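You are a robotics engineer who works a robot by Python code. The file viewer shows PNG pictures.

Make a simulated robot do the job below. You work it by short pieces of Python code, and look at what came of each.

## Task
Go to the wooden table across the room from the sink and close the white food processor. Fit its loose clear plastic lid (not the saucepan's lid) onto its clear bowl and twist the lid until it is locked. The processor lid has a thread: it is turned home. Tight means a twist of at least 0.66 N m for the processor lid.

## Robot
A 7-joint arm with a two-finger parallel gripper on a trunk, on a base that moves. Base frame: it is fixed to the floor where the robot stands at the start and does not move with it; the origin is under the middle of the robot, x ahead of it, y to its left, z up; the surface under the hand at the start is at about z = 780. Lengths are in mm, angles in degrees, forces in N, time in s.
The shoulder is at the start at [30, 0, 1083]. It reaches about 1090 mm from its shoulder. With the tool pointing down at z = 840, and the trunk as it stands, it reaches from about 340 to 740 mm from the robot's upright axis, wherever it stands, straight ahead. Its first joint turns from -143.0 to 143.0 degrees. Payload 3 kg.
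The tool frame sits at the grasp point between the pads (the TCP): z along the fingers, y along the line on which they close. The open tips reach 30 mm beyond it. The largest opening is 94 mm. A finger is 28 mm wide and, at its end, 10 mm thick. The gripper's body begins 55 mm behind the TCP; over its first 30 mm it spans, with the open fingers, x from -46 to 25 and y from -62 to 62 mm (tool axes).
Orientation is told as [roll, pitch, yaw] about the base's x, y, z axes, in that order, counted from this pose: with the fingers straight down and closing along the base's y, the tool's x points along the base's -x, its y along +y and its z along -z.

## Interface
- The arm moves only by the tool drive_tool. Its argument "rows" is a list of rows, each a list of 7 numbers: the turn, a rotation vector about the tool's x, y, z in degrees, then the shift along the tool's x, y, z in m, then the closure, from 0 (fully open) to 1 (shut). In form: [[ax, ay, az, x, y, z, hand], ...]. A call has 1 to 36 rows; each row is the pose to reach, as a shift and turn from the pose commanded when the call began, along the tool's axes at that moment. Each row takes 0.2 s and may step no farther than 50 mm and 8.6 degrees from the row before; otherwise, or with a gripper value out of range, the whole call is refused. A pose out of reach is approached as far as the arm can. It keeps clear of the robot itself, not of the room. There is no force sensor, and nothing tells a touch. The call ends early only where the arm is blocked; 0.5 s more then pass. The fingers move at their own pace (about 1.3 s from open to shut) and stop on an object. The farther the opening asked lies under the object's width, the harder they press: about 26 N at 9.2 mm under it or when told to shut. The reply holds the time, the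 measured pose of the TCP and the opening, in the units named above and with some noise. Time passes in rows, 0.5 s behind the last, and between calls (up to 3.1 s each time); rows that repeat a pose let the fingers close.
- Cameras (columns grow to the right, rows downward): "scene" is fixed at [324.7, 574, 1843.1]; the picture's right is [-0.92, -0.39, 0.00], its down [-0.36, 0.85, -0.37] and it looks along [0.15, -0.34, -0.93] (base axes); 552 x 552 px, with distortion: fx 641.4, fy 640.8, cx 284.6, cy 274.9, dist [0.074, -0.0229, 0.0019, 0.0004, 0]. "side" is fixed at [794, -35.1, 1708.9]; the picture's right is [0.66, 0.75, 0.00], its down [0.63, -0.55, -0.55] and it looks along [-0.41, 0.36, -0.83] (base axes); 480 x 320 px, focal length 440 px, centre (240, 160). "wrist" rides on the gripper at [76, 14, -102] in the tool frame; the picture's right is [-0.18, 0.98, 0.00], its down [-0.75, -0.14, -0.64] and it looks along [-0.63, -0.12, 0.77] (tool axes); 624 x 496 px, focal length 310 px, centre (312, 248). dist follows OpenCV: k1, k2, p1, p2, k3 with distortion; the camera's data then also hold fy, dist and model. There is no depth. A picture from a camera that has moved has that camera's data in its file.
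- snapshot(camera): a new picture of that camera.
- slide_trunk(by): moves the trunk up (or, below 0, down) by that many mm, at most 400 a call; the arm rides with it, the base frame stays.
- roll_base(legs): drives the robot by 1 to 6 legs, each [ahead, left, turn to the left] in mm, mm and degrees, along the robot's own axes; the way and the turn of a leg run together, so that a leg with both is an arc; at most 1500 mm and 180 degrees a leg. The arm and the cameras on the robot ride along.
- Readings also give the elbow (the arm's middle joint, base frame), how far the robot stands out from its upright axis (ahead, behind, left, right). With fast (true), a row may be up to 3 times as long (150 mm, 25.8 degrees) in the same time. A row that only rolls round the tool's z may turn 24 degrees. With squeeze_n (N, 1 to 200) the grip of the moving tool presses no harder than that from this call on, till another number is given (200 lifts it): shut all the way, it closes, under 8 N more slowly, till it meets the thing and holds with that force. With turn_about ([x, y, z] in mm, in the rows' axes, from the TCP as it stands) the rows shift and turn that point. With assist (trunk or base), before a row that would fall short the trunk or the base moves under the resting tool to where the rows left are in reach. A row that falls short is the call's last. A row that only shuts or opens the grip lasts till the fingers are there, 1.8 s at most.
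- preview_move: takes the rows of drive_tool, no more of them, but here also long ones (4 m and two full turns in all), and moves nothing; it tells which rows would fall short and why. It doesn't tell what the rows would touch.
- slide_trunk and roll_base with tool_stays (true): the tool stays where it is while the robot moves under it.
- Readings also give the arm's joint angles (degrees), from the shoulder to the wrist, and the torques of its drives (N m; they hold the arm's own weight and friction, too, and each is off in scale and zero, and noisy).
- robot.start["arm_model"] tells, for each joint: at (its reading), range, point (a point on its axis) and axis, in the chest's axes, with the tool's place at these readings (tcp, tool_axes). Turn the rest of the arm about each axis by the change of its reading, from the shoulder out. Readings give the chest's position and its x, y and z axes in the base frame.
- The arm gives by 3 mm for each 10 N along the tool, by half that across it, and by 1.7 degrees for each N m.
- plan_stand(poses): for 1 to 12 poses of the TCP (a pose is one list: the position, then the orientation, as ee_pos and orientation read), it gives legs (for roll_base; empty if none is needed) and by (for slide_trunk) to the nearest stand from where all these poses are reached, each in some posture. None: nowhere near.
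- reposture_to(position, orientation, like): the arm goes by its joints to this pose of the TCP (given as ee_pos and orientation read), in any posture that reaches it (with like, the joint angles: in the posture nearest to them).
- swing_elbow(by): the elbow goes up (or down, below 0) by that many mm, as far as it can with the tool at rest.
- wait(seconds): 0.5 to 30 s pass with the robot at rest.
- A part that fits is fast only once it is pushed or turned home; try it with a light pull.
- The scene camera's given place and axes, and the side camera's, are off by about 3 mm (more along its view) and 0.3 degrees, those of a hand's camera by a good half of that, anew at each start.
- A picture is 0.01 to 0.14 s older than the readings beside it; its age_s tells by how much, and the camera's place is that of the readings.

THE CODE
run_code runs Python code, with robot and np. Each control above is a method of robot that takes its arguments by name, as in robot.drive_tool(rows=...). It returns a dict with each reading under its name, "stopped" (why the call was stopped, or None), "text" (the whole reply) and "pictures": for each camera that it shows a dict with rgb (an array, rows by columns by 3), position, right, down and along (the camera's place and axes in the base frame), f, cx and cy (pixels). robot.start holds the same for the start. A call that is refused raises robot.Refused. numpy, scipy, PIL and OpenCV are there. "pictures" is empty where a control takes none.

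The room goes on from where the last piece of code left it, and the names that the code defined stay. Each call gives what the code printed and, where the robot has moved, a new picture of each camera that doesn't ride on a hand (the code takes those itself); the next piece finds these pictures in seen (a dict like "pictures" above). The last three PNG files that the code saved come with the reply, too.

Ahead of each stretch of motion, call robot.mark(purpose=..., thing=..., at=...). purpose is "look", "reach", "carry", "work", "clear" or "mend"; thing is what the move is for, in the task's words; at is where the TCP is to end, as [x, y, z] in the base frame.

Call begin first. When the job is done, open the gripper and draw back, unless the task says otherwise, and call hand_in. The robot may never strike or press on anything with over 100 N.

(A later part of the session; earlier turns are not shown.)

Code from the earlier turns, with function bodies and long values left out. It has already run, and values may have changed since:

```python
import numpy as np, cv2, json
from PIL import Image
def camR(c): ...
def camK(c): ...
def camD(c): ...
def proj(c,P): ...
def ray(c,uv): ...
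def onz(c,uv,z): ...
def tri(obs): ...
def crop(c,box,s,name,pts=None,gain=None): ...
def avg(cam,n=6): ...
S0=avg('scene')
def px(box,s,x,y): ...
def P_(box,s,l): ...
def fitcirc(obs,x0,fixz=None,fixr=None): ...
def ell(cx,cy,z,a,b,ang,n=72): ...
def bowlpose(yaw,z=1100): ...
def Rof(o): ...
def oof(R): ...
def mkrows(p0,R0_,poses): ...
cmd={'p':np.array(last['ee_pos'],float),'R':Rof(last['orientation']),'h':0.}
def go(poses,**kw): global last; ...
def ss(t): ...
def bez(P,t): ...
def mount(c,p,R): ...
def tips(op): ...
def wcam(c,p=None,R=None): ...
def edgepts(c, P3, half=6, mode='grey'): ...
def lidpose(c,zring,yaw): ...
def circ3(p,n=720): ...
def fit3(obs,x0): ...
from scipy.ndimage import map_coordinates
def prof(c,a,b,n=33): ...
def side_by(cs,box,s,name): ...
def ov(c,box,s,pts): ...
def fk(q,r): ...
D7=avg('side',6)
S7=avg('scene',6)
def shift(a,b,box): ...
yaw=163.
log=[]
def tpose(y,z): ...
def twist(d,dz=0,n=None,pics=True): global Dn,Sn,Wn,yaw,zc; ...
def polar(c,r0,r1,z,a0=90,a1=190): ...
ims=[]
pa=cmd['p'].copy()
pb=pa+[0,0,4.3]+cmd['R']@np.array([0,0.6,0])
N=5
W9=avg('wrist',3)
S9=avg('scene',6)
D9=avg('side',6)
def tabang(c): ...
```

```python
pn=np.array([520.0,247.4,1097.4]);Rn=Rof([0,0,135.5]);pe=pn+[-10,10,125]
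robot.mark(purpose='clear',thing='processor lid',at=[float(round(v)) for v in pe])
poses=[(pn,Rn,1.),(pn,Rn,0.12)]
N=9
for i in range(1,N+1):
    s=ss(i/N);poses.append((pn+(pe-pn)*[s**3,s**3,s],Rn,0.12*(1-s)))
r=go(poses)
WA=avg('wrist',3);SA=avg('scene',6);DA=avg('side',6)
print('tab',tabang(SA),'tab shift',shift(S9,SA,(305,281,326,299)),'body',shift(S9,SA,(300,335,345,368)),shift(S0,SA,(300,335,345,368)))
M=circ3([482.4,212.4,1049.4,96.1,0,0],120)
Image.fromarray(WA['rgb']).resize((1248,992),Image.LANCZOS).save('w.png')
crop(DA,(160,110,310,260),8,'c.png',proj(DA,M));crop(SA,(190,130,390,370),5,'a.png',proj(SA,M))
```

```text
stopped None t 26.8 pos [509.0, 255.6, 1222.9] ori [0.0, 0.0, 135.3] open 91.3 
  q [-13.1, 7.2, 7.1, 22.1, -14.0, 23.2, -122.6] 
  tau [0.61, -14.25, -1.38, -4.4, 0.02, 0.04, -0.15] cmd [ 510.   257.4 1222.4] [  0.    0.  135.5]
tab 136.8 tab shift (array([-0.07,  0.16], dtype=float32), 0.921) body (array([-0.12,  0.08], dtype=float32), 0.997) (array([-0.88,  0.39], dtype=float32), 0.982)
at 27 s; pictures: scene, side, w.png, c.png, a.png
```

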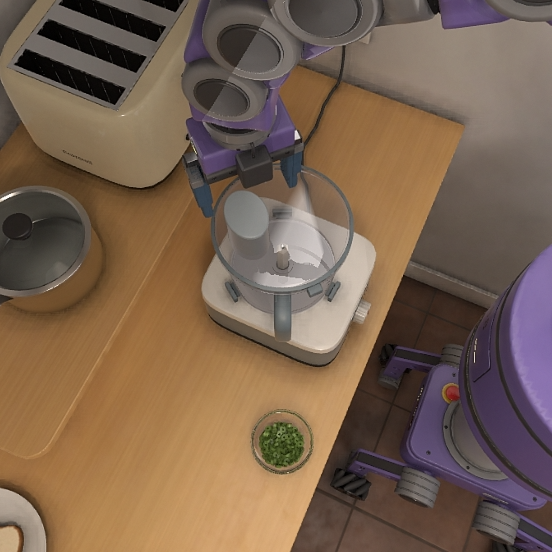

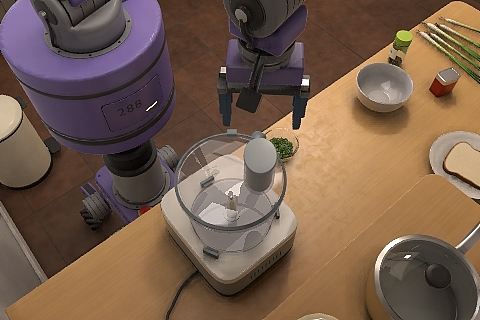

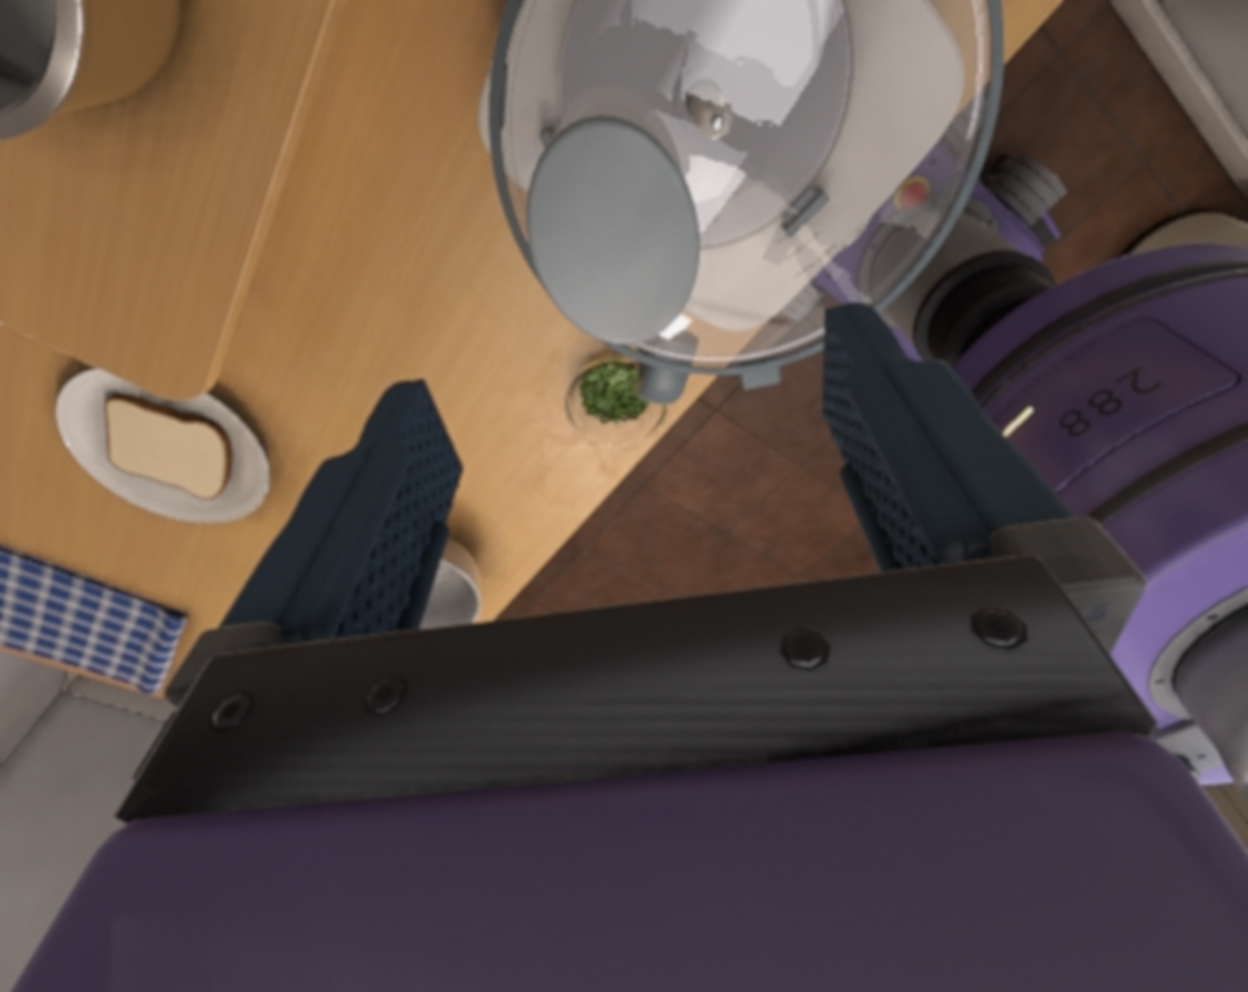

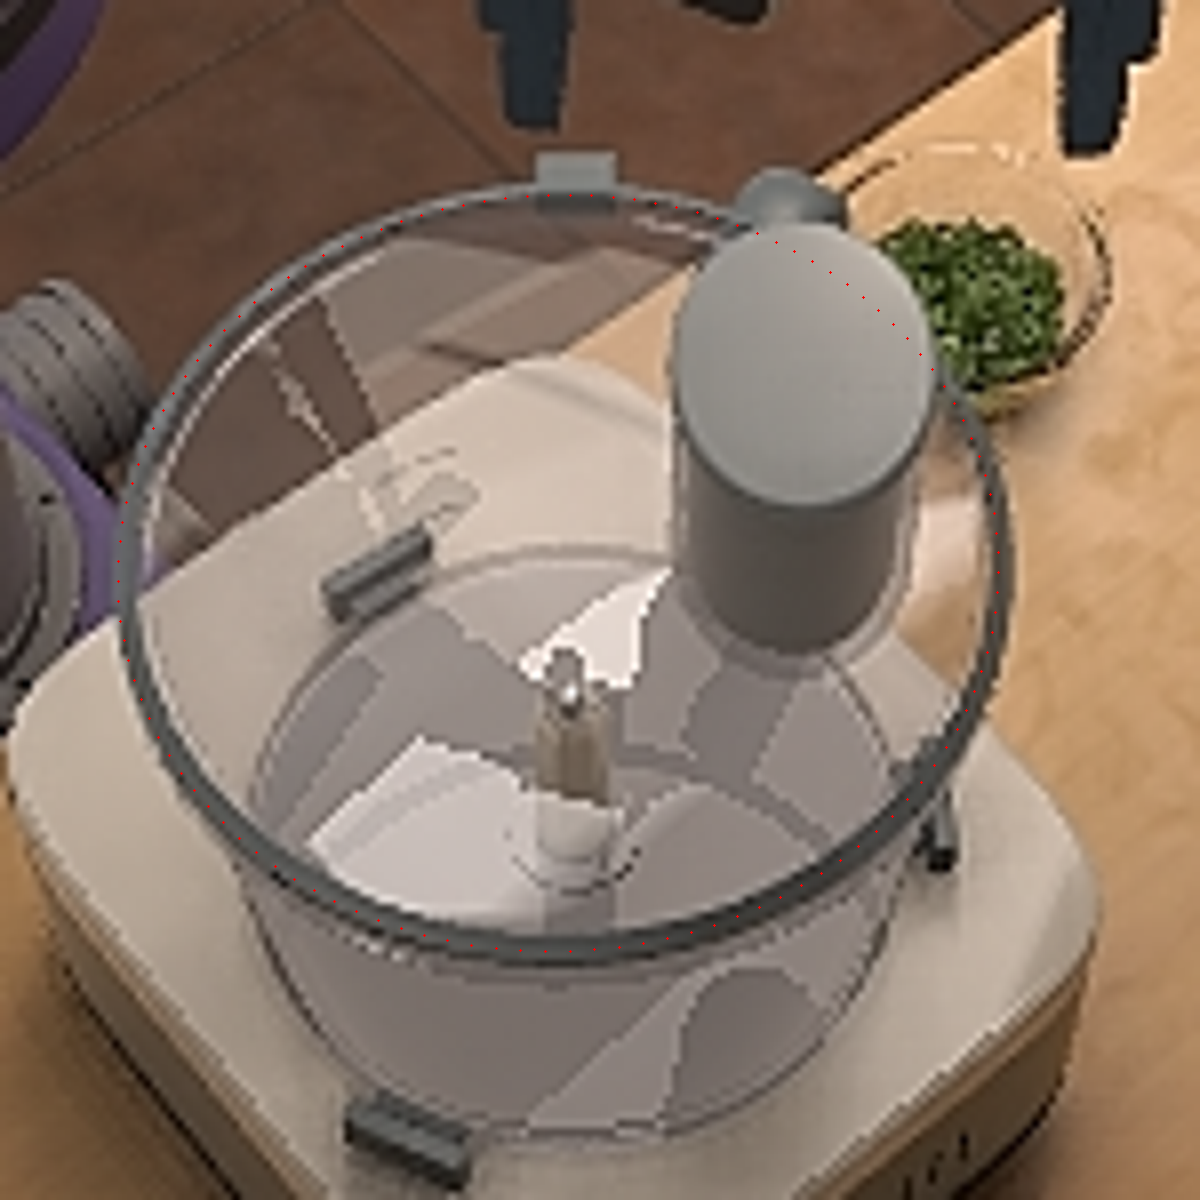

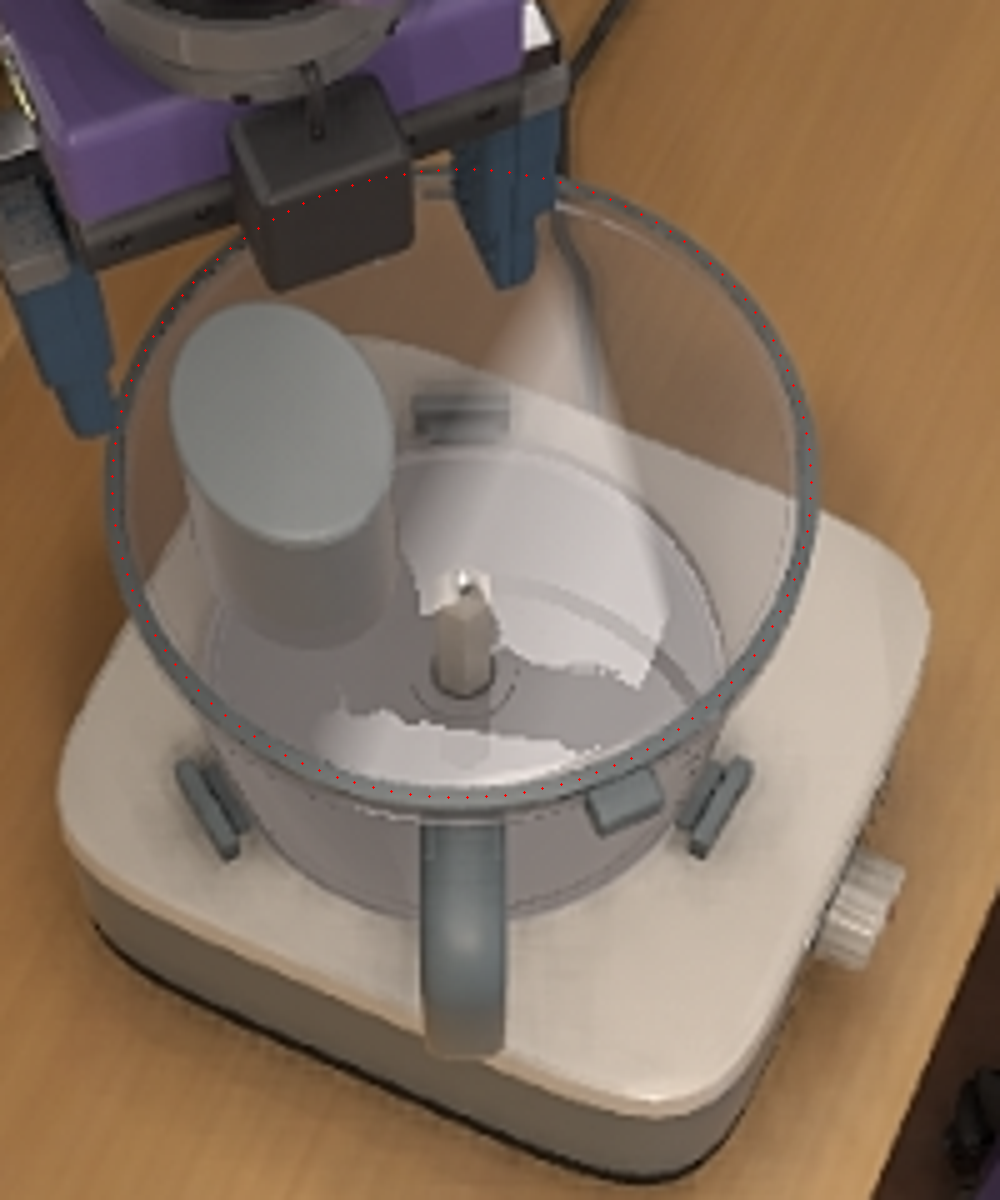

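Request:
hand_in()

```text
Handed in.
```

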